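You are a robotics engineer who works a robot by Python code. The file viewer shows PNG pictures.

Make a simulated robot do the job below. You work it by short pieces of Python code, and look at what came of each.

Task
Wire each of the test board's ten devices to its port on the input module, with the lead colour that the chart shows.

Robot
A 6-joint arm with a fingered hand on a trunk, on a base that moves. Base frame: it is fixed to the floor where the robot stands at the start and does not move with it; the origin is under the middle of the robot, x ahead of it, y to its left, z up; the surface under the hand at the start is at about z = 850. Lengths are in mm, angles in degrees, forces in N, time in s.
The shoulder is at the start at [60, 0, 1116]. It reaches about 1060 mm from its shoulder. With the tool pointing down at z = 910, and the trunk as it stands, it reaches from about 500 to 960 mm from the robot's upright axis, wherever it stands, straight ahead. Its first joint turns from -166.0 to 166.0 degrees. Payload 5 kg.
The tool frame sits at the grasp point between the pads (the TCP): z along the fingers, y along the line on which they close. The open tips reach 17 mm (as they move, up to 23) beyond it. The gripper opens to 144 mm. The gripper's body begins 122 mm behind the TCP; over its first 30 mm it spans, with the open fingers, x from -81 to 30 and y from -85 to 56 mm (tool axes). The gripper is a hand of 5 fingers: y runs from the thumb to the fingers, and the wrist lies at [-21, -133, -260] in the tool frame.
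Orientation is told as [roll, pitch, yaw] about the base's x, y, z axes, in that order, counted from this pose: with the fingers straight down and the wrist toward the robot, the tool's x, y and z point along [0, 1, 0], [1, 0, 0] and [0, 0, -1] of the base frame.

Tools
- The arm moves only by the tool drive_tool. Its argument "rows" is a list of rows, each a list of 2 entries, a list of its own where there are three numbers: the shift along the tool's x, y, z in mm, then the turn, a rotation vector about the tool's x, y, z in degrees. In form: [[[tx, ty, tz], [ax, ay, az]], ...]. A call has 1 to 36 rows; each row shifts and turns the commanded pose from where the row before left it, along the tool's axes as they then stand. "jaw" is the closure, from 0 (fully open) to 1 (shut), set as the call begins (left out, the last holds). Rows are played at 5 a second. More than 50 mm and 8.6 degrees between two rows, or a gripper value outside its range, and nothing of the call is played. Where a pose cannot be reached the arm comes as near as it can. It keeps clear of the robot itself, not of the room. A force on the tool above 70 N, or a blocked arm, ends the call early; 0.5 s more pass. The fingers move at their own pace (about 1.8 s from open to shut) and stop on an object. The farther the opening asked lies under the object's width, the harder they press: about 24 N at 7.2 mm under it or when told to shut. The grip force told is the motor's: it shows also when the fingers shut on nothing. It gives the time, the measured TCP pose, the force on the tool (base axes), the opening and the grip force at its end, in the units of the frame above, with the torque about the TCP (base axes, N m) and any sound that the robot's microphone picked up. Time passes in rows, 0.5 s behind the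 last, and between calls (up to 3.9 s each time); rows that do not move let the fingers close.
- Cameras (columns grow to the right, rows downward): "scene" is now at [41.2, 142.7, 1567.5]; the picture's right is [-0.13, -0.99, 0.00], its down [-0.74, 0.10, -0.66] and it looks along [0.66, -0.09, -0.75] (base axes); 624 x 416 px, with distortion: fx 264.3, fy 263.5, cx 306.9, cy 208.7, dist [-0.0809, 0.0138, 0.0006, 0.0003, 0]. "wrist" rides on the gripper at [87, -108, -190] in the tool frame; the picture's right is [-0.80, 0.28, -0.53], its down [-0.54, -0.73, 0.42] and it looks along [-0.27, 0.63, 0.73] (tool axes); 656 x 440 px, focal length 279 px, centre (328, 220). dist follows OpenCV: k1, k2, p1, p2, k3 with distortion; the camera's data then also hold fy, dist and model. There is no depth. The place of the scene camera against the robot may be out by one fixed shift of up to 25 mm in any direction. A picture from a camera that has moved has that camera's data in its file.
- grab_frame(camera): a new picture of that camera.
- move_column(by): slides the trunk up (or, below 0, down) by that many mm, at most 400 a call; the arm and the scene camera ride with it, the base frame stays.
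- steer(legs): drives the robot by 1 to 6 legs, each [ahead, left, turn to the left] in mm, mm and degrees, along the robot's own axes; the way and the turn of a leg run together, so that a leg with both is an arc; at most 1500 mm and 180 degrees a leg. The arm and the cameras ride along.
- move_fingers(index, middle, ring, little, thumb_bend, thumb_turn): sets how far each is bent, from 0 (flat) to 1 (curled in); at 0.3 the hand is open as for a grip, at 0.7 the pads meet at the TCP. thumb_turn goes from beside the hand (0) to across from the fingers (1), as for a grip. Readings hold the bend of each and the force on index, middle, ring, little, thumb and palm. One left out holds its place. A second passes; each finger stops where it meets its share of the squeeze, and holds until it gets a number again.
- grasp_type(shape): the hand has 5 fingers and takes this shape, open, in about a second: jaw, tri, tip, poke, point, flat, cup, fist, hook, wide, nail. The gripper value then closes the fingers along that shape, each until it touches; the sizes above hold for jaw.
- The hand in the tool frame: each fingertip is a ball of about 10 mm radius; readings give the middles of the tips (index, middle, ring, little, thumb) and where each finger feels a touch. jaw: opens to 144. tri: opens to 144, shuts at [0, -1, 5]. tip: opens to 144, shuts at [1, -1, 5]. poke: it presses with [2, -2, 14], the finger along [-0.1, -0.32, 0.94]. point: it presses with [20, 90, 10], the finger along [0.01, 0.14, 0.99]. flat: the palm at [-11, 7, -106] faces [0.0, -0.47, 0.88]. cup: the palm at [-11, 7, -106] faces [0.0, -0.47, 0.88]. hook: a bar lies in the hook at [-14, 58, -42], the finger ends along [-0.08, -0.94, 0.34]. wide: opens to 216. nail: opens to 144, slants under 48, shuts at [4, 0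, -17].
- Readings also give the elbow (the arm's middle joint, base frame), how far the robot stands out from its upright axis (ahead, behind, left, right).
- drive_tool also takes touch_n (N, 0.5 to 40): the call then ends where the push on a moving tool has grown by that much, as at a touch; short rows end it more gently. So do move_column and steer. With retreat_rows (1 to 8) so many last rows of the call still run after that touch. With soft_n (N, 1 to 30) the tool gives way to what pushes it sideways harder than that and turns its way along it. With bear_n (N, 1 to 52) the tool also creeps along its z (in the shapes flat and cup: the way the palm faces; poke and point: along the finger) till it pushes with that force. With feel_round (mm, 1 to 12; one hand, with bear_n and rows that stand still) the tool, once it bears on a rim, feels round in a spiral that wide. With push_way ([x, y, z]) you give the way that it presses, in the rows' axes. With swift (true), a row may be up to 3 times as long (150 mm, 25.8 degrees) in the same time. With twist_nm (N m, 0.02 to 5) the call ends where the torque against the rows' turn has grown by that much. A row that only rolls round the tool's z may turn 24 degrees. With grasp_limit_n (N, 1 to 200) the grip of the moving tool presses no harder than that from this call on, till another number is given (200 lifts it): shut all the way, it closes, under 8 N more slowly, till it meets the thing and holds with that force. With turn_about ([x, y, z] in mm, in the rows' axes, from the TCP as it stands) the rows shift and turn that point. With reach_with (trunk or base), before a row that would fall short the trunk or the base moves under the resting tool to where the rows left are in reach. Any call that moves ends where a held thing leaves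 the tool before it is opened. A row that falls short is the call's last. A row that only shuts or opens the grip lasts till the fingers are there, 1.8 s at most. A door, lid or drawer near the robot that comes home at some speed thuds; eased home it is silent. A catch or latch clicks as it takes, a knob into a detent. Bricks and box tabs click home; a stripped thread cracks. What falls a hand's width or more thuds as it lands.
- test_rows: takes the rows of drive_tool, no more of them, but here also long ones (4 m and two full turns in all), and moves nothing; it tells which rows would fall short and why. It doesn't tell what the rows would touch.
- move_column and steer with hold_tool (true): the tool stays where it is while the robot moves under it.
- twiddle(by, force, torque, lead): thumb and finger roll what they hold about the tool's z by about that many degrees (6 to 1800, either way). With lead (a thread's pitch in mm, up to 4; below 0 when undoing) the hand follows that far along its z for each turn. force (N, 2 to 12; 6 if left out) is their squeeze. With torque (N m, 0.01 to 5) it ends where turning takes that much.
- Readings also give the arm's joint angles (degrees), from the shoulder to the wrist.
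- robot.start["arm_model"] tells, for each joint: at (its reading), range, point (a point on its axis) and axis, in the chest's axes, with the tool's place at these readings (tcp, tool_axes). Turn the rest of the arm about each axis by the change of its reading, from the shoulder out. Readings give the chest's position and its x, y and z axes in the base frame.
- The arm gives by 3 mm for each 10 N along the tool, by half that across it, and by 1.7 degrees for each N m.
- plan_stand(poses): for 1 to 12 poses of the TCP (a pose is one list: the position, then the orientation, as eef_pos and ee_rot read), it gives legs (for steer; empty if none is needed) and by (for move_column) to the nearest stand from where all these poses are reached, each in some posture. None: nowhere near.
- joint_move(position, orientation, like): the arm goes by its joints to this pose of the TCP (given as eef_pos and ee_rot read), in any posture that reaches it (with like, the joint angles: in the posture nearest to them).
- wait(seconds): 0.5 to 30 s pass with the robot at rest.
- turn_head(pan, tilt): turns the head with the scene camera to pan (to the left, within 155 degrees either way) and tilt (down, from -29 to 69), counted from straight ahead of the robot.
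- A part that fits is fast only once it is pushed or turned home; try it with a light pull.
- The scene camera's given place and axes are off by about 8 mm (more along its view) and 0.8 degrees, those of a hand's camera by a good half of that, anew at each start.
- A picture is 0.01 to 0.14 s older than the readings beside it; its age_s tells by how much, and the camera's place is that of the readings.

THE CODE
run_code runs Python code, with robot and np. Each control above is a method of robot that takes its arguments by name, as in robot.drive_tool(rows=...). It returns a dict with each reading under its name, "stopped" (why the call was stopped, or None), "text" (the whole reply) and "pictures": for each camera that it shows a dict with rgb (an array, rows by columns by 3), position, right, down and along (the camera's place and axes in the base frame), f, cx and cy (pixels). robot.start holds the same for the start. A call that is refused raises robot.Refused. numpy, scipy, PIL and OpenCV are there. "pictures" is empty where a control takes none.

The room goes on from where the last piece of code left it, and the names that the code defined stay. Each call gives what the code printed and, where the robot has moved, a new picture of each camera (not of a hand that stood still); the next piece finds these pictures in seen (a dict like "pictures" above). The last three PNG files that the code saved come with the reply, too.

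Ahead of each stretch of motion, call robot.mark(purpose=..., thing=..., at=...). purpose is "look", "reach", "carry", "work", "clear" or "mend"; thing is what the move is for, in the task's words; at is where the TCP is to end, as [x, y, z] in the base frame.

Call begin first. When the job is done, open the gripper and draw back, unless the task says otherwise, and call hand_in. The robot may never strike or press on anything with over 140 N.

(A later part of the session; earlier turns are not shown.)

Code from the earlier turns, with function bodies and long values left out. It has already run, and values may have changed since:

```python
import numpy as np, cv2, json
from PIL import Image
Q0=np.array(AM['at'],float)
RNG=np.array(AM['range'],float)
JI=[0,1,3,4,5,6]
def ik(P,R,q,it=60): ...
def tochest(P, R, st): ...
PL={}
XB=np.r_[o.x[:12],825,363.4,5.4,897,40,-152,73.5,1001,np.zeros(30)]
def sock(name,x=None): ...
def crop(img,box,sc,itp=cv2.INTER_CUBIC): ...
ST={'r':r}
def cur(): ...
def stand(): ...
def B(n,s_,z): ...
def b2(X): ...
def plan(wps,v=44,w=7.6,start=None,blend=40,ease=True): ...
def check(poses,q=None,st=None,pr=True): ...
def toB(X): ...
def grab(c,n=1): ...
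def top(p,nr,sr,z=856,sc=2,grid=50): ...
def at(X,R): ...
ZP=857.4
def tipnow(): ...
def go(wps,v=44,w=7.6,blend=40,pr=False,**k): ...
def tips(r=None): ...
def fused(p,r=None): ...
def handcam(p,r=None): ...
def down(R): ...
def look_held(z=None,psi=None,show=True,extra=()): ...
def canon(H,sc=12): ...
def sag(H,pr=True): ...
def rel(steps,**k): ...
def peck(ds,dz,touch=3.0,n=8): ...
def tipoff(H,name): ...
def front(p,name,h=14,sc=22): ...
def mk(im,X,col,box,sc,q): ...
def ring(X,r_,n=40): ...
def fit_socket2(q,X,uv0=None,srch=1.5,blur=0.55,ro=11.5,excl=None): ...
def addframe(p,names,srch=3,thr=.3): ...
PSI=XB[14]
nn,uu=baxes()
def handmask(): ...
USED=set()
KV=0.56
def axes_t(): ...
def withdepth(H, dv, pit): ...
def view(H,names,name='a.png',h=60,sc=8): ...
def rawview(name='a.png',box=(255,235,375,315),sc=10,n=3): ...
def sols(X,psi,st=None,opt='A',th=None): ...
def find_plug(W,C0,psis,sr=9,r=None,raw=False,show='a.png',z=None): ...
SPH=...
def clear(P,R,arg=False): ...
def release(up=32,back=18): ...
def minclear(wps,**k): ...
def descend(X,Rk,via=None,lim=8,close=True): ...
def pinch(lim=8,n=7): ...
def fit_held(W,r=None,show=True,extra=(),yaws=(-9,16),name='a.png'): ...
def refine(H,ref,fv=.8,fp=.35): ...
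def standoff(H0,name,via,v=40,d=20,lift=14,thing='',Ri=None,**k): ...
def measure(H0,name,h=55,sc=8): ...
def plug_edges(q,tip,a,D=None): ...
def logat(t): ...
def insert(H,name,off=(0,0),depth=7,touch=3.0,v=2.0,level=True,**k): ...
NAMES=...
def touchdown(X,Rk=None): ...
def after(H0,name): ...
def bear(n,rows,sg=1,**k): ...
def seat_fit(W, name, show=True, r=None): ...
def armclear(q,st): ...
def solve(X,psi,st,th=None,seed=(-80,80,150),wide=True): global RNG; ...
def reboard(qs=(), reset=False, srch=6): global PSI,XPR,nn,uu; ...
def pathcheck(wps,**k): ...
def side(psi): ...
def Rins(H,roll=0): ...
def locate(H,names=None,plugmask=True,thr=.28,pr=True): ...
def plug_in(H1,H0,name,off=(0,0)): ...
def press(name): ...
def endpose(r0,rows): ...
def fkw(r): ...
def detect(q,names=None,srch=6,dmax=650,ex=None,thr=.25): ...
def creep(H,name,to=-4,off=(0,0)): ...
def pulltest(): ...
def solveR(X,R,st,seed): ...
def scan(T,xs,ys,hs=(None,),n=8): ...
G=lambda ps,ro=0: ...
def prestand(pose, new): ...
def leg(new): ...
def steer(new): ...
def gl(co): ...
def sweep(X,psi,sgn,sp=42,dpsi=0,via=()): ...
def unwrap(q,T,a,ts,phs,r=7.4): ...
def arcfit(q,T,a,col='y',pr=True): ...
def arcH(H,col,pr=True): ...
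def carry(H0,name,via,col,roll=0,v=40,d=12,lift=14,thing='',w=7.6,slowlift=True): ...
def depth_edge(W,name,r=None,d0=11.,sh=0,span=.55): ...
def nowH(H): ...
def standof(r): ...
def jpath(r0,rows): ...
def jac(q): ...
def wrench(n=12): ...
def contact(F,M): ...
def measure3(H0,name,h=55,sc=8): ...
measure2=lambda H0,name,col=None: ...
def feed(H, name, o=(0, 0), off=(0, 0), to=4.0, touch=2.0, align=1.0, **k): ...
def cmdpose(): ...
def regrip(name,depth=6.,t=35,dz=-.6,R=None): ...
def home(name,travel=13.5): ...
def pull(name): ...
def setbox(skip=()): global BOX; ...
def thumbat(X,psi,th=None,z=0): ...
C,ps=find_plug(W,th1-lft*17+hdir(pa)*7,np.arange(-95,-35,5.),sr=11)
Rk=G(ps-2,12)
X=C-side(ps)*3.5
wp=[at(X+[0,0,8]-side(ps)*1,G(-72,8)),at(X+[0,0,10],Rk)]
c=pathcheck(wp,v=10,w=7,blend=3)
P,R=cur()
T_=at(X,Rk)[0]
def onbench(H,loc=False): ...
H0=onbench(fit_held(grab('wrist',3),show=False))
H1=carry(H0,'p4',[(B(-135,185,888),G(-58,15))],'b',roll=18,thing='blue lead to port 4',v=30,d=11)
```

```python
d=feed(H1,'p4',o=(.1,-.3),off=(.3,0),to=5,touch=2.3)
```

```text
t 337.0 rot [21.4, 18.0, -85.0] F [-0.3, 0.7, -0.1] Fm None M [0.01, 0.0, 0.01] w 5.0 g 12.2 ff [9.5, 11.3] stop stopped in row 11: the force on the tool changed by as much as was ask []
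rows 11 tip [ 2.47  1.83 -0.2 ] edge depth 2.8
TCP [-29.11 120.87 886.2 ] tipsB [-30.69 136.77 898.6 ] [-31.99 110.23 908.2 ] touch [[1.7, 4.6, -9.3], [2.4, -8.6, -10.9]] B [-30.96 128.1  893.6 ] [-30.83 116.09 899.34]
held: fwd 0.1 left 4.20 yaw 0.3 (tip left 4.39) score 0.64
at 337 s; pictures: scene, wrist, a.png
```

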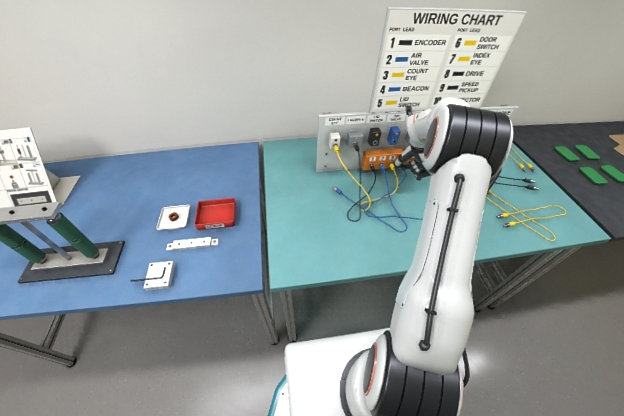

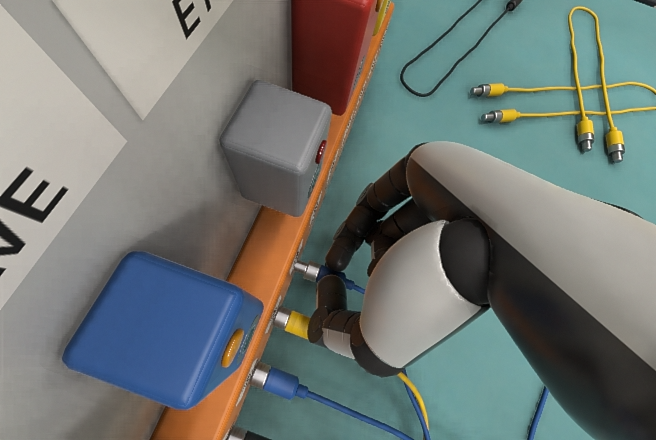

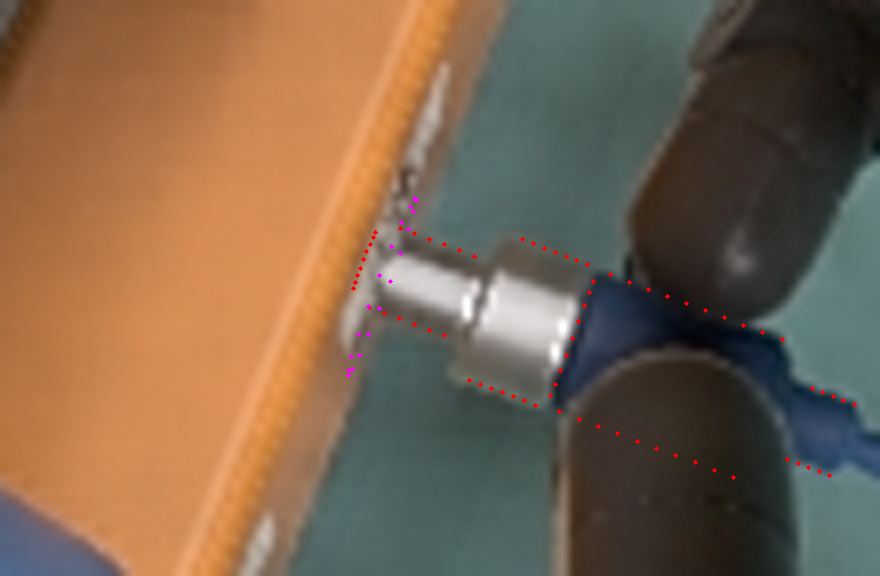

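```python
def todetent(name,ds=0,dz=0,d0=2.5):
    n=int(round((9.3-d0)/1.3));r=rel([(1.0,ds*.6,dz*.6),(1.3,ds*.4,dz*.4)]+[(1.3,0,0)]*(n-2),touch_n=7,jaw=1.0,grasp_limit_n=18);tips()
    W=grab('wrist',2);d=depth_edge(W,name,d0=6);print('edge depth',d);return d
d=todetent('p4',ds=-.6,d0=2.8)
if d>4.3:
    setbox();R_=G(PSI-3,18);print(clear(*at(sock('p4')-nn*22+[0,0,-.6],R_),arg=True))
    if regrip('p4',depth=d,R=R_):
        if home('p4',travel=19.5-d): pull('p4')
```

```text
t 338.4 rot [21.2, 18.1, -85.1] F [-7.6, 0.0, -0.1] Fm None M [0.02, -0.06, -0.03] w 4.2 g 17.8 ff [15.6, 16.7] stop  []
TCP [-26.51 121.01 886.9 ] tipsB [-27.09 136.32 897.72] [-29.32 110.41 908.93] touch [[2.0, 4.4, -8.5], [2.0, -9.0, -9.3]] B [-27.77 127.87 893.75] [-27.97 115.36 898.63]
edge depth 6.1
(1.5, (np.int64(15), np.int64(3)))
shift [-2.16 -4.31 -5.05]
GP off [-27.02  -0.96   0.14]
depth 5.8
t 342.0 rot [21.9, 18.2, -87.6] F [0.2, -1.8, 0.9] Fm [-0.35, -1.01, -0.12] M [0.04, -0.04, 0.0] w 8.2 g 24.0 ff [18.6, 16.8] stop  []
TCP [-25.56 116.17 882.5 ] tipsB [-28.46 134.25 894.96] [-28.   107.88 905.08] touch [[3.6, 7.3, -14.6], [1.6, -6.6, -14.8]] B [-28.25 127.64 894.36] [-29.5  114.18 898.17]
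t 343.8 rot [21.9, 18.2, -87.8] F [-19.3, -2.7, 3.1] Fm [-19.42, -2.3, 3.33] M [0.0, -0.22, -0.09] w 8.3 g 23.7 ff [23.2, 22.5] stop  []
TCP [-19.18 116.67 882.4 ] tipsB [-21.49 135.08 893.57] [-26.01 108.3  902.94] touch [[2.2, 7.2, -11.6], [0.8, -7.1, -13.0]] B [-22.03 126.98 891.16] [-23.12 113.56 896.36]
edge depth 7.4
seat: depth 7.2 nose-left -1.7 shift 0.6 score 0.41
at 344 s; pictures: scene, wrist, a.png
```

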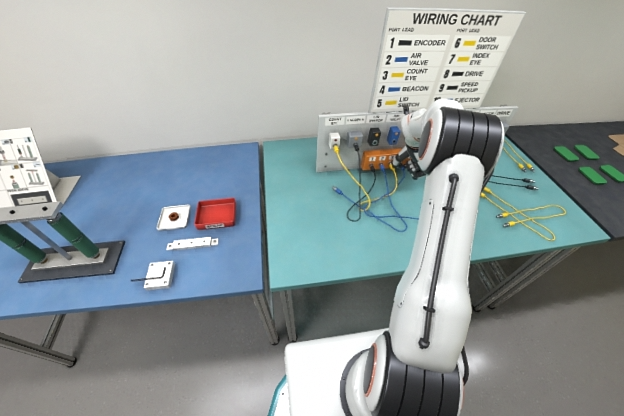

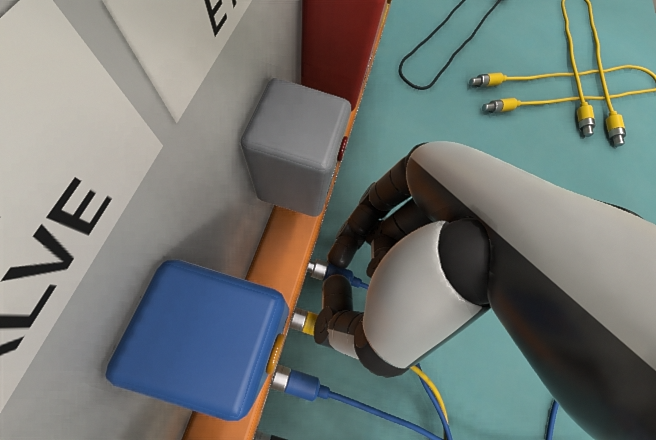

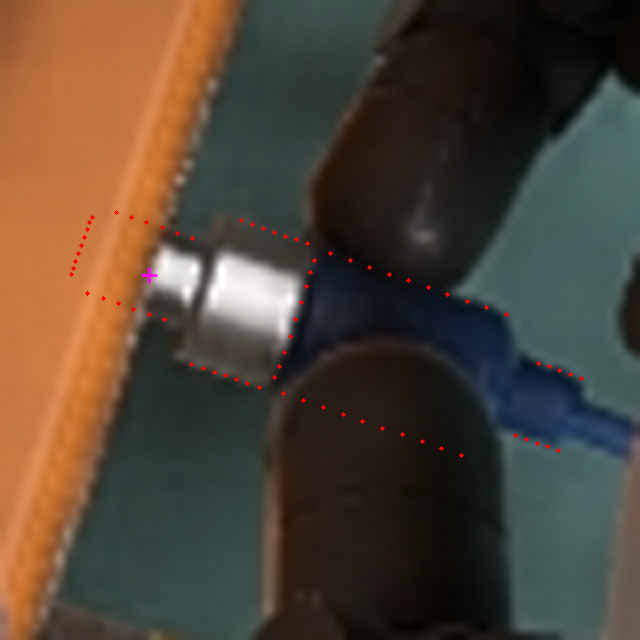

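```python
r=rel([(.8,0,.7),(1.4,0,.6),(1.6,0,.2),(1.6,0,0),(0,0,0),(0,0,0)],touch_n=12);tips()
W=grab('wrist',2);print('edge depth',depth_edge(W,'p4'));seat_fit(W,'p4')
if 'snap' in str(r.get('heard')): pull('p4')
```

```text
t 345.2 rot [21.9, 18.2, -87.7] F [-15.7, -3.7, 2.3] Fm [-15.11, -2.97, 2.15] M [0.04, -0.2, -0.08] w 8.2 g 24.2 ff [22.5, 20.7] stop  [('heard', 'snap')]
TCP [-11.01 117.42 884.1 ] tipsB [-14.28 135.28 895.01] [-17.86 109.07 904.64] touch [[1.9, 7.1, -11.8], [1.1, -7.8, -12.1]] B [-14.19 127.66 892.96] [-14.3  113.47 897.59]
edge depth 11.4
seat: depth 11.9 nose-left -1.7 shift 1.0 score 0.35
t 346.5 rot [21.9, 17.9, -87.4] F [7.0, -2.0, 1.4] Fm [5.84, -3.27, 1.0] M [-0.02, 0.1, 0.01] w 7.3 g 24.6 ff [22.5, 19.6] stop  []
pull 6.8 N, edge depth 11.3
seat: depth 11.3 nose-left -3.1 shift 0.8 score 0.36
at 347 s; pictures: scene, wrist, a.png
```

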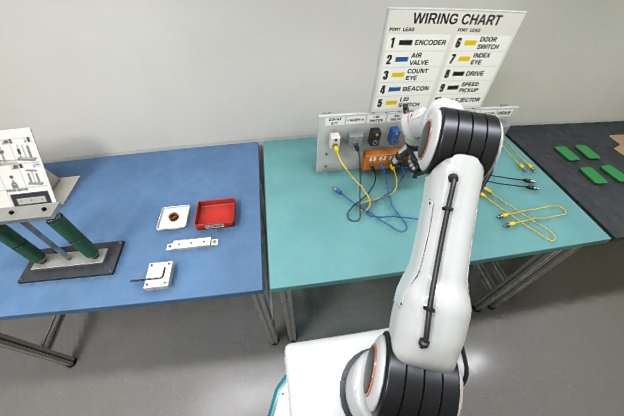

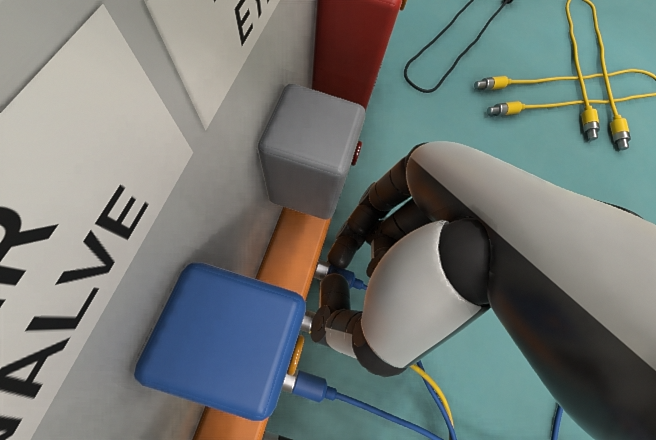

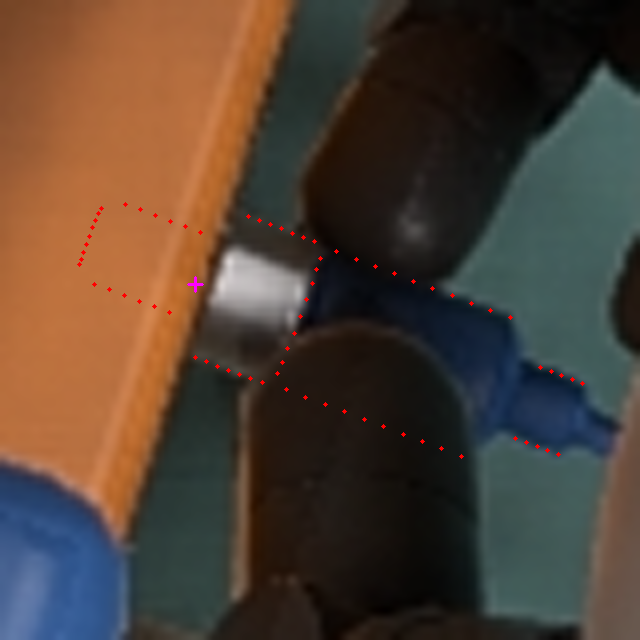

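```python
USED.add('p4')
def pull(name):
    r=ST['r'];f=-np.array(r.get('mean force') or r['force'])@nn;b=(f+4)*.46
    r=rel([(-b*.45,0,0),(-b*.35,0,0),(-b*.2,0,0),(0,0,0),(0,0,0),(0,0,0)]);W=grab('wrist',2);d=depth_edge(W,name);f=np.array(r['force'])@nn;print('pull %.1f N, edge depth'%f,d);seat_fit(W,name);return f,d
def home(name,travel=17,lift=1.6):
    robot.mark(purpose='work',thing='press the plug home in '+NAMES[name],at=(cur()[0]+nn*8).tolist())
    n=int(np.ceil(travel/2.4));lz=np.r_[[lift/4]*4,np.zeros(n)];r=rel([(travel/n,0,lz[i]) for i in range(n)]+[(0,0,0)]*2,touch_n=30,jaw=1.0,grasp_limit_n=24);tips()
    W=grab('wrist',2);print('edge depth',depth_edge(W,name));seat_fit(W,name)
    return 'snap' in str(r.get('heard'))
W=grab('wrist',4);S=grab('scene',3)
Image.fromarray(crop(W['rgb'],(555,55,645,155),10)).save('a.png')
Image.fromarray(top(H1['q'],(-440,0),(340,760),sc=2.5,grid=50)).save('b.png')
Image.fromarray(top(S,(-460,60),(-300,560),sc=1.5)).save('c.png')
```

```text
at 347 s; pictures: a.png, b.png, c.png
```

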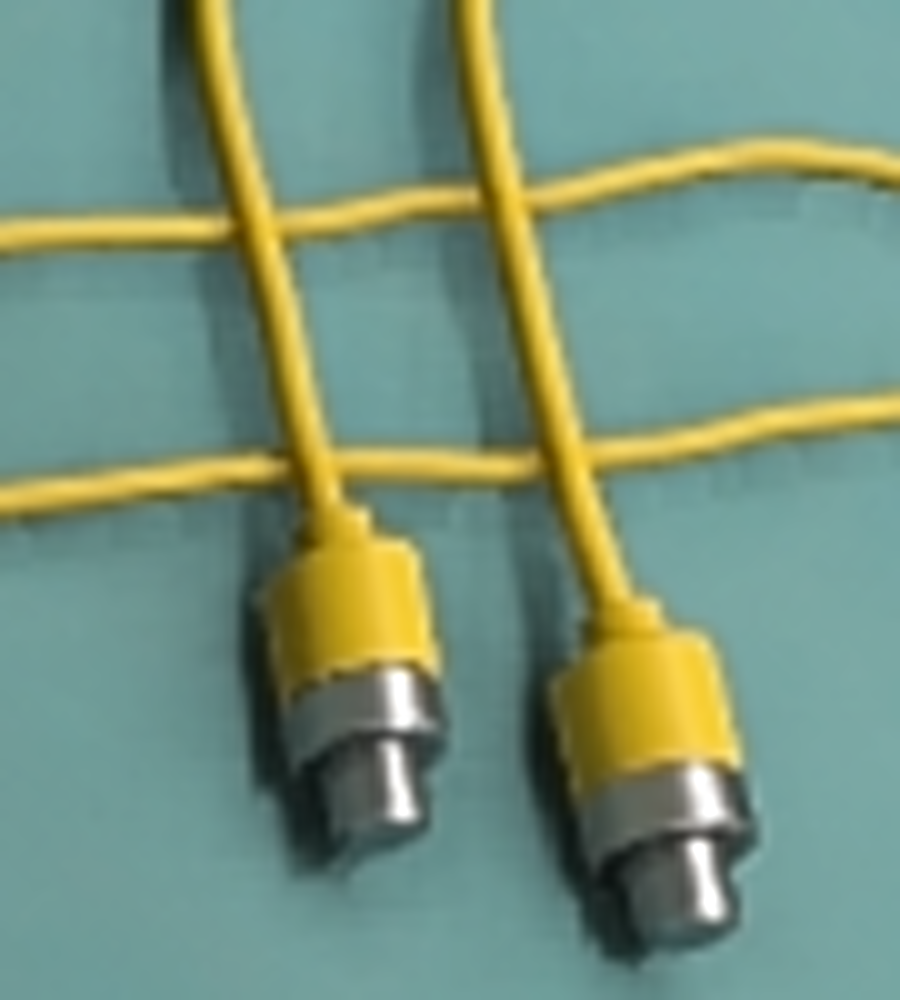

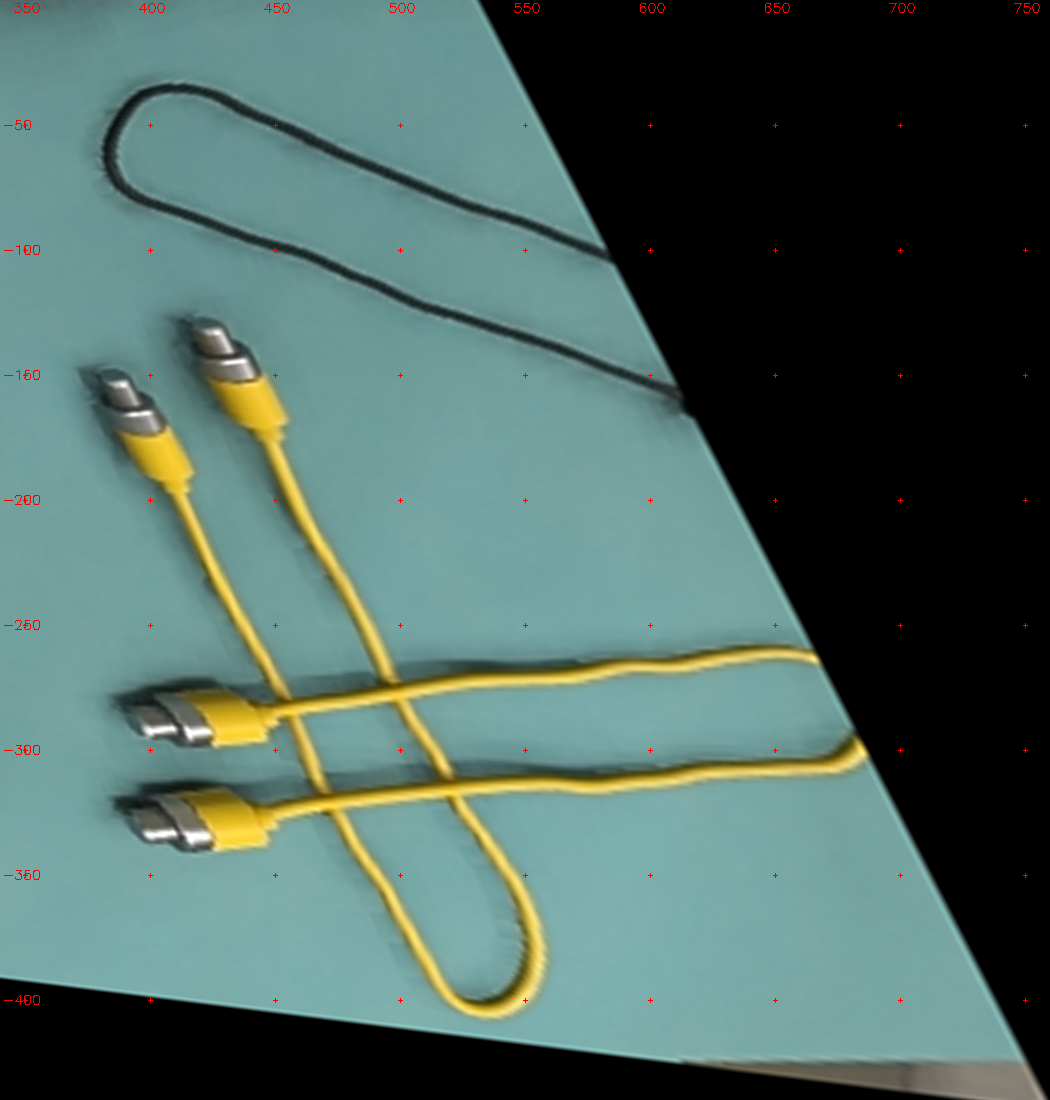

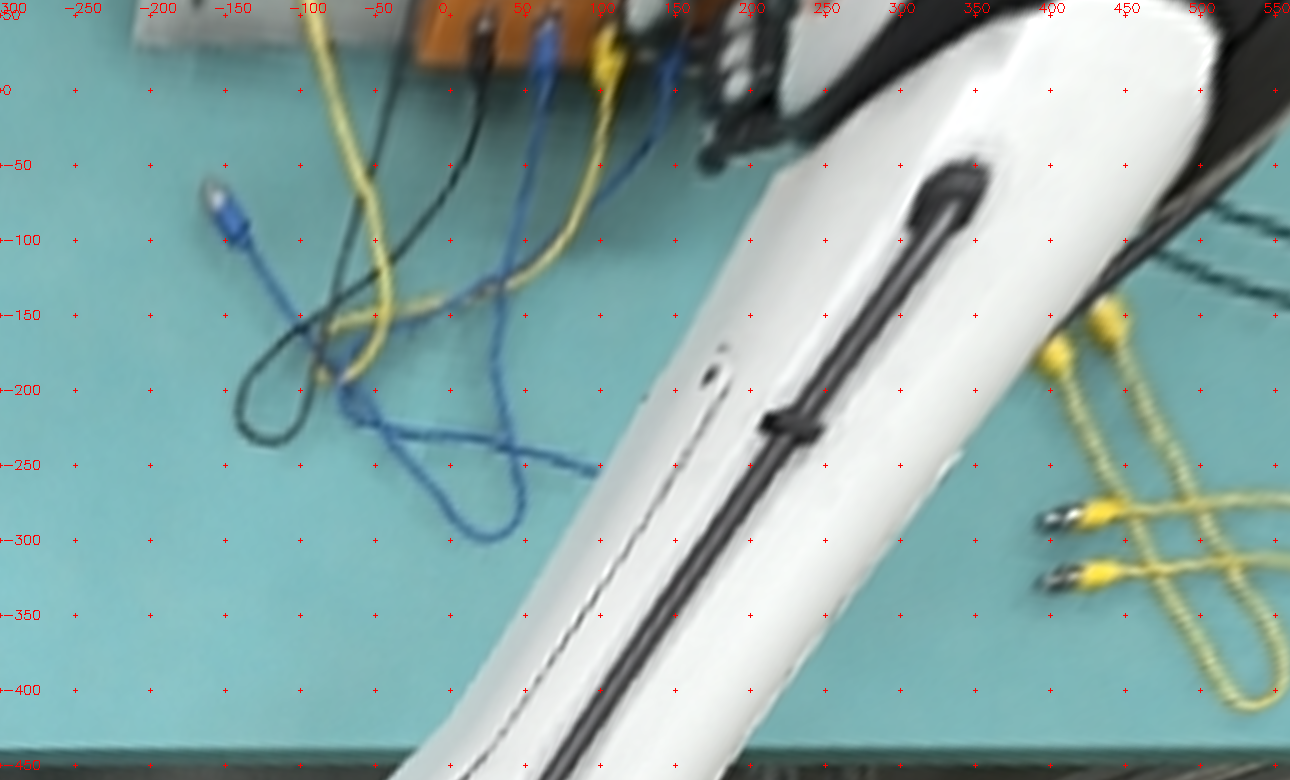

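```python
q=H1['q'];PL['Y3a']=find_plug(q,B(-288,427,ZP),np.arange(90,112,4.),raw=True,show=None);PL['Y3b']=find_plug(q,B(-328,427,ZP),np.arange(90,112,4.),raw=True,show=None)
PL['Y2a']=find_plug(q,B(-180,402,ZP),np.arange(25,50,4.),raw=True,show=None);PL['Y2b']=find_plug(q,B(-160,440,ZP),np.arange(25,50,4.),raw=True,show=None)
def chain(poses,s2,q0):
    q=np.array(q0,float);out=[];prev=None
    for X,R in poses:
        p=at(X,R);seq=[p] if prev is None else plan([p],v=80,w=15,start=prev,ease=False)
        for pp in seq:
            q,e,sv=ik(*tochest(*pp,s2),q,40);out.append((q.copy(),e,sv))
        prev=p
    return out
def scan2(T,xs,ys,hs=(5.5,),n=8,seed=(-33,43,84),dz=0):
    res=[]
    for x in xs:
        for y in ys:
            for h in hs:
                s2=(x,y,h,1116.+dz);p,r_=tochest(*at(*T[0]),s2);q=Q0.copy();q[0]=-np.degrees(np.arctan2(p[1],p[0]));q[1]=45;q[3]=80;q[4:]=seed
                o=chain(T,s2,q)
                if max(a[1] for a in o)>1e-3: continue
                Q=np.array([a[0][JI] for a in o]);mg=min((RNG[JI,1]-Q).min(),(Q-RNG[JI,0]).min());sv=min(a[2] for a in o);dq=np.abs(np.diff(Q,axis=0)).max() if len(Q)>1 else 0
                res.append((round(min(sv,mg/60),2),x,y,h,'sv %.2f mg %.0f dq %.0f'%(sv,mg,dq),np.round(Q.min(0)).astype(int).tolist(),np.round(Q.max(0)).astype(int).tolist()))
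    res.sort(key=lambda o:-o[0])
    for o in res[:n]: print(o)
    return res
T=[(sock('p5')-nn*22,G(3,18)),(B(-263,425,ZP),G(80)),(B(-328,425,ZP),G(105)),(sock('d3')-nn*22,G(3))]
o=scan2(T,[-120,-60,0,30],[-200,-100,0,100,200,300,400,500])
```

```text
plug [-285.31  427.22  857.4 ] psi 98.0 score 0.98
plug [-325.94  427.52  857.4 ] psi 99.0 score 0.97
plug [-180.32  400.67  857.4 ] psi 34.9 score 0.96
plug [-159.49  437.34  857.4 ] psi 35.7 score 1.02
(np.float64(0.05), -60, 300, 5.5, 'sv 0.05 mg 43 dq 114', [-10, 29, 54, -68, 6, -103], [56, 61, 104, 65, 81, 107])
(np.float64(0.05), 0, 400, 5.5, 'sv 0.05 mg 36 dq 135', [-2, 25, 38, -67, 9, -108], [65, 72, 108, 62, 98, 110])
(np.float64(0.05), 30, 400, 5.5, 'sv 0.05 mg 17 dq 53', [-3, 21, 47, -36, -64, -111], [67, 68, 114, 147, 96, 92])
(np.float64(0.04), 0, 200, 5.5, 'sv 0.04 mg 4 dq 82', [-19, 19, 62, -44, -86, -110], [54, 48, 121, 160, 68, 109])
(np.float64(0.01), 0, 300, 5.5, 'sv 0.01 mg 10 dq 72', [-11, 21, 72, -40, -75, -109], [60, 54, 116, 154, 80, 100])
at 347 s; pictures: none, as the robot has not moved
```

```python
for dz in(-100,-180,-260):
    print(dz);o=scan2(T,[-120,-60,0,40],[0,100,200,300,400,500],dz=dz,n=4)
```

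```text
-100
(np.float64(0.14), -60, 300, 5.5, 'sv 0.14 mg 42 dq 70', [-10, 20, 44, -69, 20, -99], [56, 53, 100, 41, 92, 93])
(np.float64(0.14), 0, 400, 5.5, 'sv 0.14 mg 35 dq 70', [-2, 17, 37, -65, 20, -106], [65, 65, 105, 41, 106, 98])
(np.float64(0.13), 40, 400, 5.5, 'sv 0.13 mg 35 dq 79', [-3, 11, 48, -66, 19, -110], [67, 59, 112, 44, 103, 102])
(np.float64(0.11), 0, 200, 5.5, 'sv 0.11 mg 29 dq 96', [-19, 9, 54, -72, 18, -104], [54, 44, 118, 51, 97, 102])
-180
(np.float64(0.19), 0, 300, 5.5, 'sv 0.19 mg 41 dq 58', [-11, 7, 56, -71, 29, -103], [60, 41, 106, 33, 95, 88])
(np.float64(0.18), 40, 200, 5.5, 'sv 0.18 mg 27 dq 68', [-21, -2, 57, -75, 29, -103], [58, 36, 120, 38, 104, 95])
(np.float64(0.18), 40, 300, 5.5, 'sv 0.18 mg 34 dq 60', [-12, 1, 69, -70, 28, -106], [63, 37, 113, 34, 95, 92])
(np.float64(0.18), 40, 400, 5.5, 'sv 0.18 mg 41 dq 56', [-3, 6, 43, -66, 31, -109], [67, 56, 106, 31, 113, 90])
-260
(np.float64(0.21), 40, 300, 5.5, 'sv 0.21 mg 42 dq 48', [-12, -2, 55, -74, 41, -104], [63, 34, 105, 25, 105, 79])
(np.float64(0.14), 0, 300, 5.5, 'sv 0.14 mg 37 dq 47', [-11, 4, 39, -76, 41, -100], [60, 40, 98, 24, 109, 76])
(np.float64(0.14), 40, 200, 5.5, 'sv 0.14 mg 35 dq 51', [-21, -6, 40, -82, 41, -100], [58, 40, 112, 28, 118, 86])
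(np.float64(0.1), 40, 400, 5.5, 'sv 0.10 mg 27 dq 44', [-3, 4, 29, -68, 43, -109], [67, 58, 98, 22, 127, 78])
at 347 s; pictures: none, as the robot has not moved
```

```python
T2=T+[(B(-200,-120,940),G(25)),(B(-90,-150,ZP),G(42)),(B(-200,-50,980),G(20)),(sock('d4')-nn*22,G(3)),(B(-190,385,ZP),G(45)),(sock('p6')-nn*22,G(3,18))]
for dz in(-150,-190,-230):
    print(dz);o=scan2(T2,[0,20,40],[240,280,320,360],dz=dz,n=3)
print('B2b');
for dz in(0,-190):
    o=scan2([(sock('d6')-nn*22,G(3)),(B(-273,187,ZP),G(-100))],[-60,0,40],[200,300,400,500],dz=dz,n=4,seed=(-60,60,100))
```

```text
-150
(np.float64(0.16), 0, 360, 5.5, 'sv 0.16 mg 31 dq 54', [-18, -1, 52, -67, 22, -105], [63, 53, 116, 34, 102, 109])
(np.float64(0.15), 20, 360, 5.5, 'sv 0.15 mg 28 dq 57', [-19, -4, 56, -67, 21, -106], [64, 51, 119, 35, 101, 110])
(np.float64(0.14), 0, 320, 5.5, 'sv 0.14 mg 34 dq 60', [-22, 1, 63, -69, 20, -104], [61, 46, 113, 36, 95, 110])
-190
(np.float64(0.19), 0, 360, 5.5, 'sv 0.19 mg 35 dq 49', [-18, -3, 49, -68, 27, -104], [63, 52, 112, 29, 107, 102])
(np.float64(0.19), 20, 360, 5.5, 'sv 0.19 mg 31 dq 50', [-19, -6, 53, -68, 26, -106], [64, 49, 116, 30, 106, 103])
(np.float64(0.18), 0, 320, 5.5, 'sv 0.18 mg 38 dq 54', [-22, -1, 57, -70, 26, -103], [61, 44, 109, 31, 100, 104])
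-230
(np.float64(0.22), 40, 360, 5.5, 'sv 0.22 mg 33 dq 47', [-20, -10, 54, -69, 31, -107], [66, 46, 114, 26, 111, 97])
(np.float64(0.21), 20, 320, 5.5, 'sv 0.21 mg 38 dq 50', [-24, -5, 57, -71, 31, -104], [63, 41, 109, 28, 104, 99])
(np.float64(0.21), 20, 360, 5.5, 'sv 0.21 mg 35 dq 46', [-19, -7, 49, -69, 32, -105], [64, 48, 112, 26, 111, 96])
B2b
(np.float64(0.27), 40, 400, 5.5, 'sv 0.27 mg 16 dq 13', [13, 36, 77, -69, 49, 101], [20, 52, 85, -55, 108, 156])
(np.float64(0.25), 40, 500, 5.5, 'sv 0.25 mg 25 dq 16', [22, 40, 68, -69, 45, 90], [28, 57, 79, -55, 110, 147])
(np.float64(0.24), 0, 400, 5.5, 'sv 0.24 mg 21 dq 13', [12, 42, 66, -70, 53, 96], [19, 58, 74, -58, 116, 151])
(np.float64(0.23), 0, 300, 5.5, 'sv 0.25 mg 14 dq 12', [4, 40, 69, -69, 58, 103], [11, 55, 76, -53, 115, 158])
(np.float64(0.23), 40, 300, 5.5, 'sv 0.23 mg 27 dq 12', [4, 27, 70, -78, 75, 82], [11, 35, 78, -60, 137, 141])
(np.float64(0.23), 40, 400, 5.5, 'sv 0.23 mg 29 dq 14', [13, 28, 66, -77, 70, 74], [20, 38, 73, -55, 135, 133])
(np.float64(0.21), 40, 200, 5.5, 'sv 0.21 mg 22 dq 13', [-5, 27, 69, -80, 83, 86], [2, 35, 78, -63, 142, 147])
(np.float64(0.19), 40, 500, 5.5, 'sv 0.19 mg 28 dq 16', [22, 33, 56, -79, 67, 64], [28, 44, 66, -49, 136, 123])
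at 347 s; pictures: none, as the robot has not moved
```

```python
C,ps=PL['Y3a'];new=(25,340,5.5);hov=at(C-side(ps)*4+[0,0,45],G(ps-1));h0=prestand(hov,new);h0=(h0[0]+[0,0,210],h0[1])
setbox(['p4']);P,R=cur();wv=[at(B(-150,150,1030),G(10,10)),at(B(-230,220,1110),G(45)),h0]
print(pathcheck([(P+[0,0,32*.55]-nn*18*.25,R),(P+[0,0,32]-nn*18,R)]+wv,blend=30),b2(h0[0]))
```

```text
n 17 end q [61.0, 42.0, 56.0, 12.0, 100.0, -92.0] max err 0.0002 min sv 0.2 max dq 23.2 qmin [24.0, 13.0, 56.0, -33.0, 29.0, -92.0] qmax [61.0, 44.0, 103.0, 28.0, 100.0, 83.0]
clear [13, 46, 78, 110, 140, 152, 163, 176, 191, 200, 202, 203, 205, 206, 208, 211, 212]
13.44695890902495 [-270.08  269.42 1098.72]
at 347 s; pictures: none, as the robot has not moved
```

```python
w0=release();setbox()
robot.mark(purpose='reach',thing='yellow lead for port 5',at=hov[0].tolist())
r=go(w0+wv,blend=30);steer(new)
def column(by):
    r=robot.move_column(by=float(by));ST['r']=r;print('t',r['time_s'],'chest',r['chest position'],r['stopped'],r['force'],r['eef_pos']);return r
column(-210)
W=grab('wrist',2);S=grab('scene',3);reboard([S],reset=True)
C,ps=find_plug(W,PL['Y3a'][0],np.arange(88,112,4.));C2,ps2=find_plug(W,PL['Y3b'][0],np.arange(88,112,4.),show='b.png');tips()
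```

```text
t 353.3 rot [22.2, -0.3, 6.9] F [-0.1, 0.9, -0.3] Fm None M [-0.02, 0.03, -0.01] w 26.9 g 0.1 ff [0.0, 0.1] stop  []
t 355.0 [23.7, 335.0, 5.7] None [-0.6, 0.1, -0.3]
t 358.2 chest [26.5, 336.1, 908.8] None [-0.2, 0.5, 0.1] [584.3, -85.4, 887.5]
seen ['p5', 'p6', 'p7', 'p8', 'p9', 'p10', 'd3', 'd4', 'd5', 'd6', 'd7', 'd8', 'd9', 'd10']
board shift [-0.02, -0.86, -0.03] cost 0.5 of 37 frames [[0.0, 0.1, 0.1]]
plug [-286.02  424.81  857.4 ] psi 101.5 score 0.59
plug [-327.01  423.86  857.4 ] psi 101.8 score 0.68
TCP [-284.05  424.3   887.5 ] tipsB [-260.08  426.63  904.45] [-308.84  428.91  905.32] touch [] B
at 358 s; pictures: scene, wrist, a.png, b.png
```

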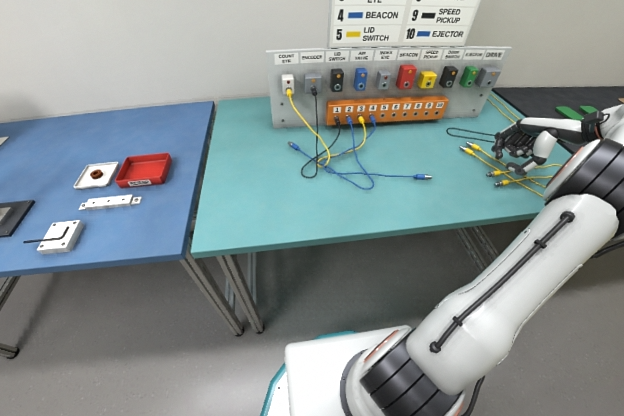

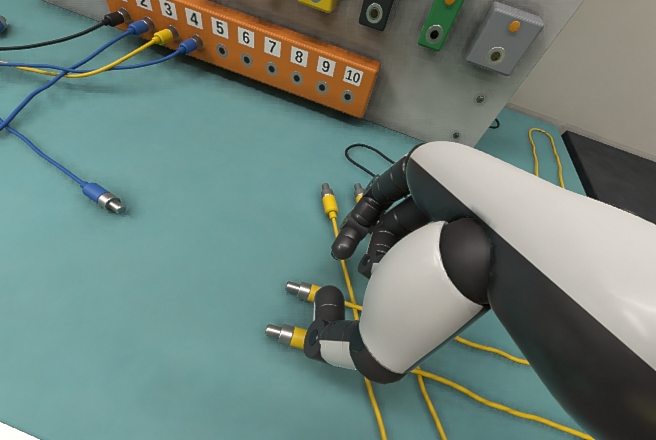

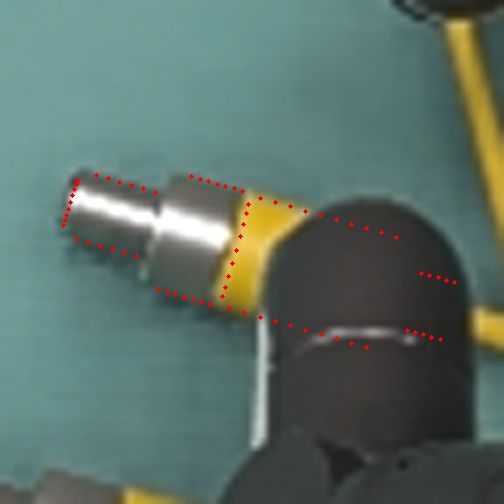

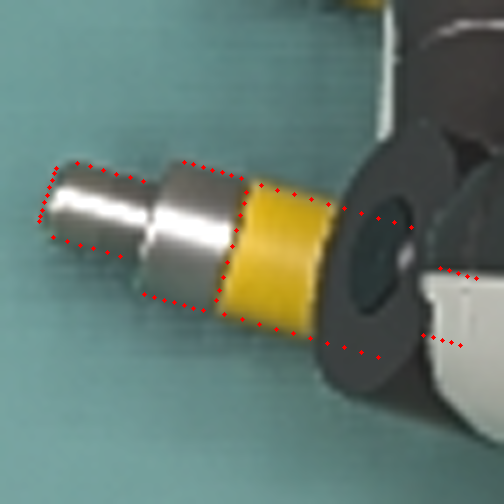

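```python
reboard([handcam(W)[0]])
PL['Y3a']=(C,ps);C,ps=C2,ps2
robot.mark(purpose='reach',thing='yellow lead for port 5',at=at(C+side(ps)*22,G(ps))[0].tolist())
r=go([at(C+side(ps)*3+[0,0,30],G(ps-1))],v=25,quiet=True)
Cn=sweep(C,ps-1,-1,sp=41,dpsi=11)
W=grab('wrist',2);C,ps=find_plug(W,Cn,np.arange(95,135,5.));print(b2(Cn))
```

```text
seen ['p5', 'p6', 'p7', 'p8', 'p9', 'p10', 'd9', 'd10']
board shift [-2.96, -0.87, 0.08] cost 1.6 of 59 frames [[-1.0, 0.0, -0.2], [0.2, 0.0, -0.3]]
clear 126
t 361.3 rot [22.0, -0.1, 22.1] F [-0.2, 0.5, 0.1] Fm None M [-0.02, -0.03, -0.01] w 26.7 g 0.1 ff [0.1, 0.1] stop  []
TCP [-347.88  425.97  848.  ] tipsB [-324.25  422.01  863.76] [-370.59  436.69  865.97] touch [] B
plug [-340.42  427.8   857.4 ] psi 111.4 score 0.91
[-344.78  425.43  857.4 ]
at 362 s; pictures: scene, wrist, a.png
```

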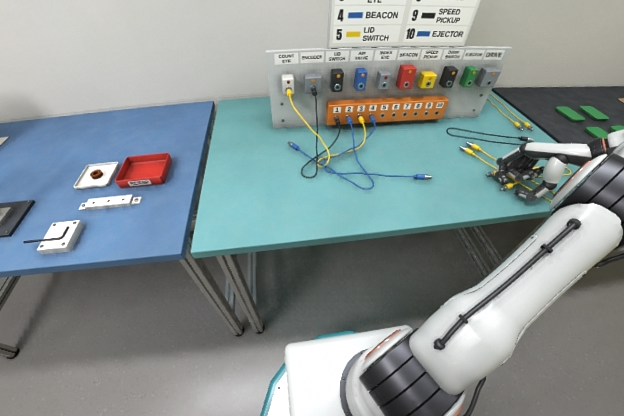

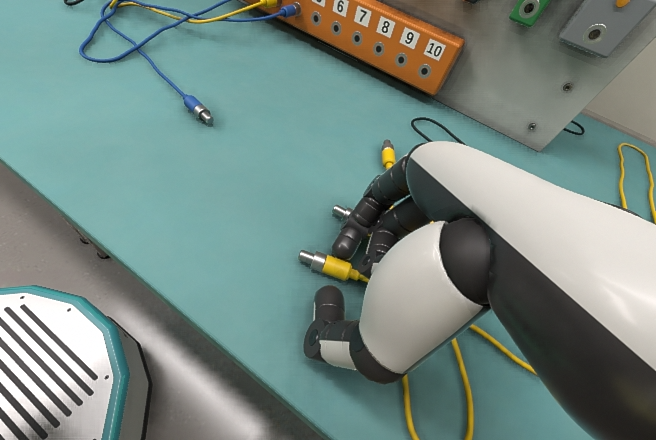

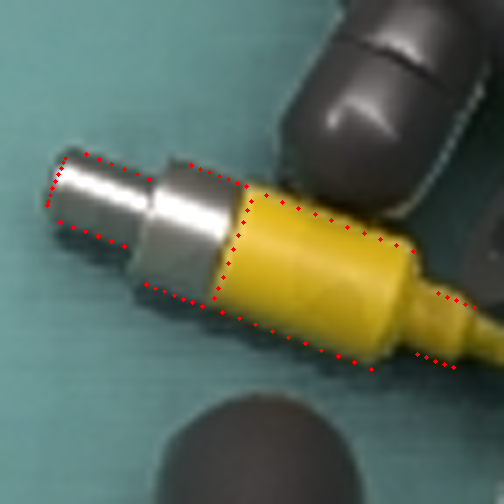

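```python
touchdown(C+side(ps)*6.8,G(ps));r=pinch(13,7)
H0=onbench(fit_held(grab('wrist',3)))
```

```text
t 366.2 rot [22.2, 0.0, 21.6] F [0.8, -0.5, -0.3] Fm None M [-0.01, -0.01, 0.0] w 26.3 g 0.1 ff [0.3, 0.4] stop stopped in row 5: the force on the tool changed by as much as was aske []
TCP [-348.35  427.74  844.4 ] tipsB [-325.3   424.97  860.03] [-370.45  438.4   862.83] touch [[-2.0, 16.3, -8.8], [-3.0, -15.5, -7.6]] B [-331.25  428.15  851.79] [-361.65  437.49  850.3 ]
t 369.6 rot [22.2, 0.0, 21.6] F [0.1, -0.6, 2.9] Fm [0.27, -0.66, 3.12] M [-0.01, 0.01, -0.01] w 8.6 g 12.9 ff [10.9, 12.4] stop  []
TCP [-348.3   428.25  844.1 ] tipsB [-335.84  426.31  860.5 ] [-362.78  437.16  863.1 ] touch [[4.5, 6.3, -14.8], [2.5, -9.1, -14.2]] B [-341.85  427.85  859.5 ] [-356.18  433.72  858.19]
held: fwd 1.5 left 0.48 yaw 3.6 (tip left 2.58) score 0.72
on bench: dv -0.13 pit -0.17
at 370 s; pictures: scene, wrist, a.png
```

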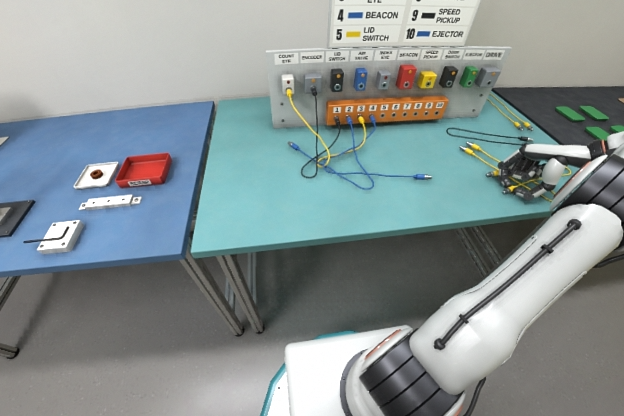

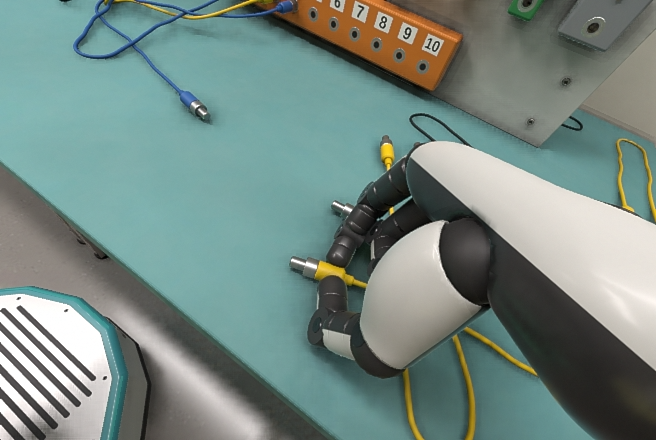

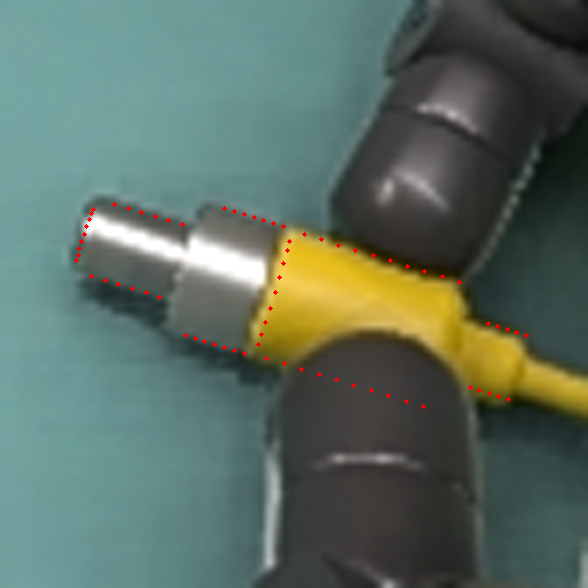

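```python
H1=carry(H0,'p5',[(B(-320,335,895),G(88,3)),(B(-185,205,900),G(38,12))],'y',roll=18,thing='yellow lead to port 5',d=11)
print({n:depth_edge(H1['W'],n) for n in('p2','p3','p4')});[seat_fit(H1['W'],n,show=False) for n in('p2','p3','p4')]
```

```text
n 21 end q [14.0, 27.0, 77.0, -38.0, 67.0, 80.0] max err 0.0001 min sv 0.24 max dq 18.8 qmin [14.0, 5.0, 55.0, -38.0, 43.0, -114.0] qmax [65.0, 46.0, 106.0, 22.0, 114.0, 81.0]
clearance 6.8
t 374.1 rot [21.0, 17.5, -88.6] F [0.2, -1.3, 0.4] Fm None M [-0.01, -0.01, 0.03] w 6.6 g 6.2 ff [5.7, 5.9] stop  []
TCP [-42.36 155.99 878.2 ] tipsB [-44.67 172.3  889.39] [-45.78 144.89 900.04] touch [[4.0, 5.2, -14.7], [2.9, -7.9, -14.7]] B [-44.55 165.38 891.09] [-44.7  152.72 894.66]
held: fwd 2.5 left 2.26 yaw 1.5 (tip left 3.14) score 0.73
located by ['d6'] shift [-2.28, 0.42, 0.07] cost 1.5
dv -2.71 pit 1.16 tip [-10.74  -0.26  -5.26] w 6.6
reading-aim [ 1.54 -1.01 -3.84]
{'p2': np.float64(14.3), 'p3': np.float64(14.3), 'p4': np.float64(14.0)}
seat: depth 14.4 nose-left -1.8 shift -0.2 score 0.19
seat: depth 14.5 nose-left -1.6 shift -0.4 score 0.68
seat: depth 14.3 nose-left -1.9 shift -0.7 score 0.46
at 375 s; pictures: scene, wrist, a.png
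```

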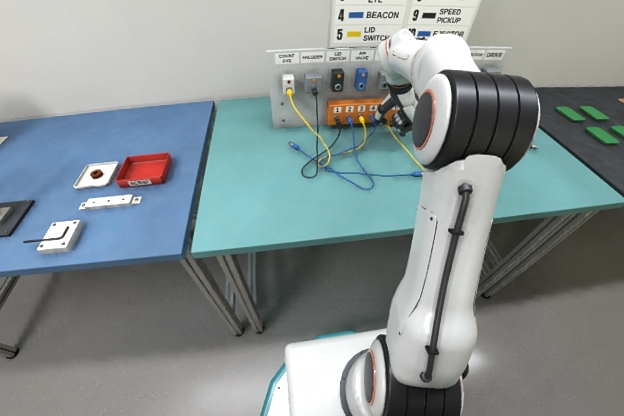

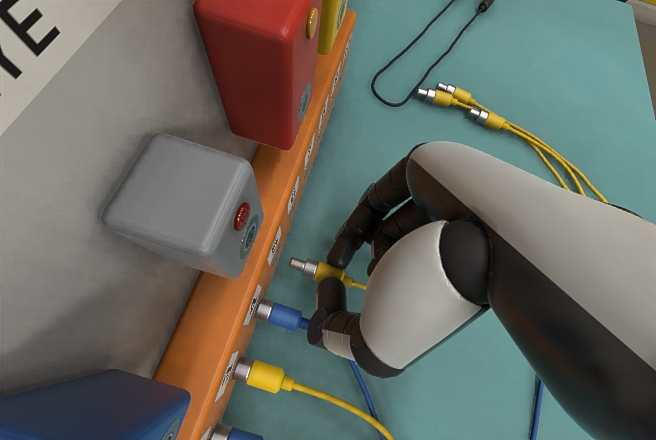

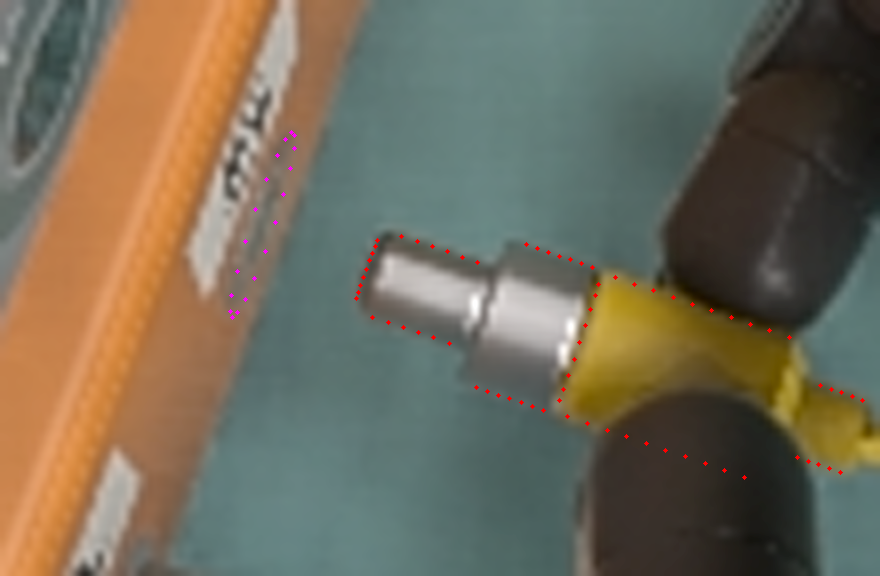

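```python
def fixboard(W,names,r=None):
    d=np.median([depth_edge(W,n,r) for n in names]);x=np.array([seat_fit(W,n,show=False,r=r) for n in names]);sh=np.median(x[:,2])+.2
    v=nn*(d-11.4)+uu*sh;XB[12:14]+=v[:2];XPR[12:14]+=v[:2]
    for k_ in PL: PL[k_]=(PL[k_][0],PL[k_][1])
    print('board moved n %.1f s %.1f'%(d-11.4,sh))
fixboard(H1['W'],['p3','p4'])
def measure3(H0,name,h=55,sc=8,loc=False):
    y=H0['x'][2];H=fit_held(grab('wrist',3),show=False,yaws=(min(y,4)-9,max(y,4)+8));H=refine(locate(H) if loc else H,H0)
    print('dv %.2f pit %.2f'%(H['dv'],H['pit']),'tip',tipoff(H,name),'w',ST['r']['width']);view(H,[name],h=h,sc=sc);return H
H1=measure3(H0,'p5')
```

```text
seat: depth 14.5 nose-left -1.6 shift -0.4 score 0.68
seat: depth 14.3 nose-left -1.9 shift -0.7 score 0.46
board moved n 2.8 s -0.3
held: fwd 2.5 left 2.25 yaw 1.5 (tip left 3.09) score 0.73
dv -2.69 pit 1.19 tip [-11.27  -0.26  -5.26] w 6.6
at 375 s; pictures: a.png
```

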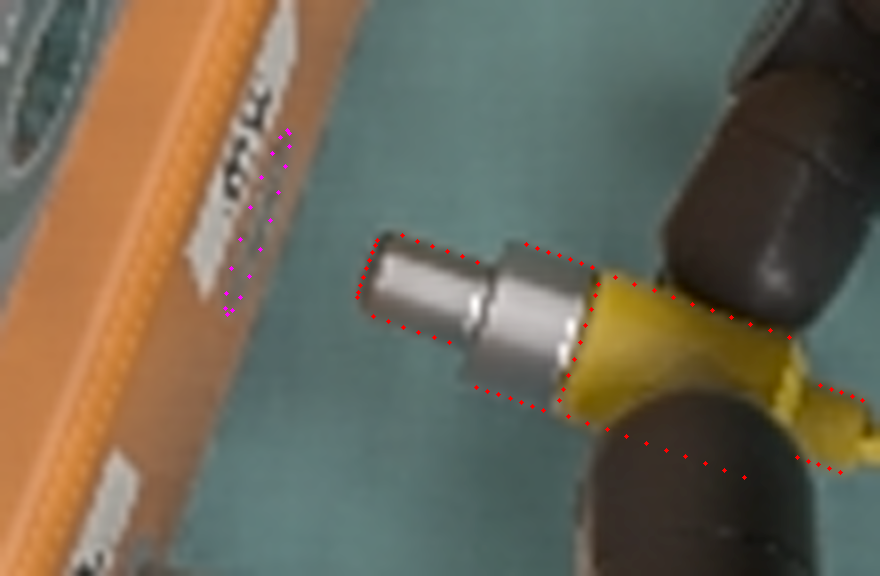

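```python
d=feed(H1,'p5',o=(-.5,-.7),to=5,touch=2.3)
```

```text
t 378.0 rot [20.1, 17.6, -86.9] F [-0.9, -0.3, -0.7] Fm None M [-0.04, -0.01, -0.01] w 7.4 g 7.4 ff [7.0, 6.5] stop stopped in row 11: the force on the tool changed by as much as was ask []
rows 11 tip [2.54 0.26 0.16] edge depth 2.6
TCP [-30.85 158.47 885.4 ] tipsB [-32.43 174.87 896.58] [-33.6  148.59 908.18] touch [[3.1, 5.1, -14.0], [2.9, -8.8, -15.8]] B [-33.11 167.55 897.41] [-33.41 154.77 903.15]
held: fwd 1.3 left 1.97 yaw 0.6 (tip left 2.32) score 0.79
at 378 s; pictures: scene, wrist, a.png
```

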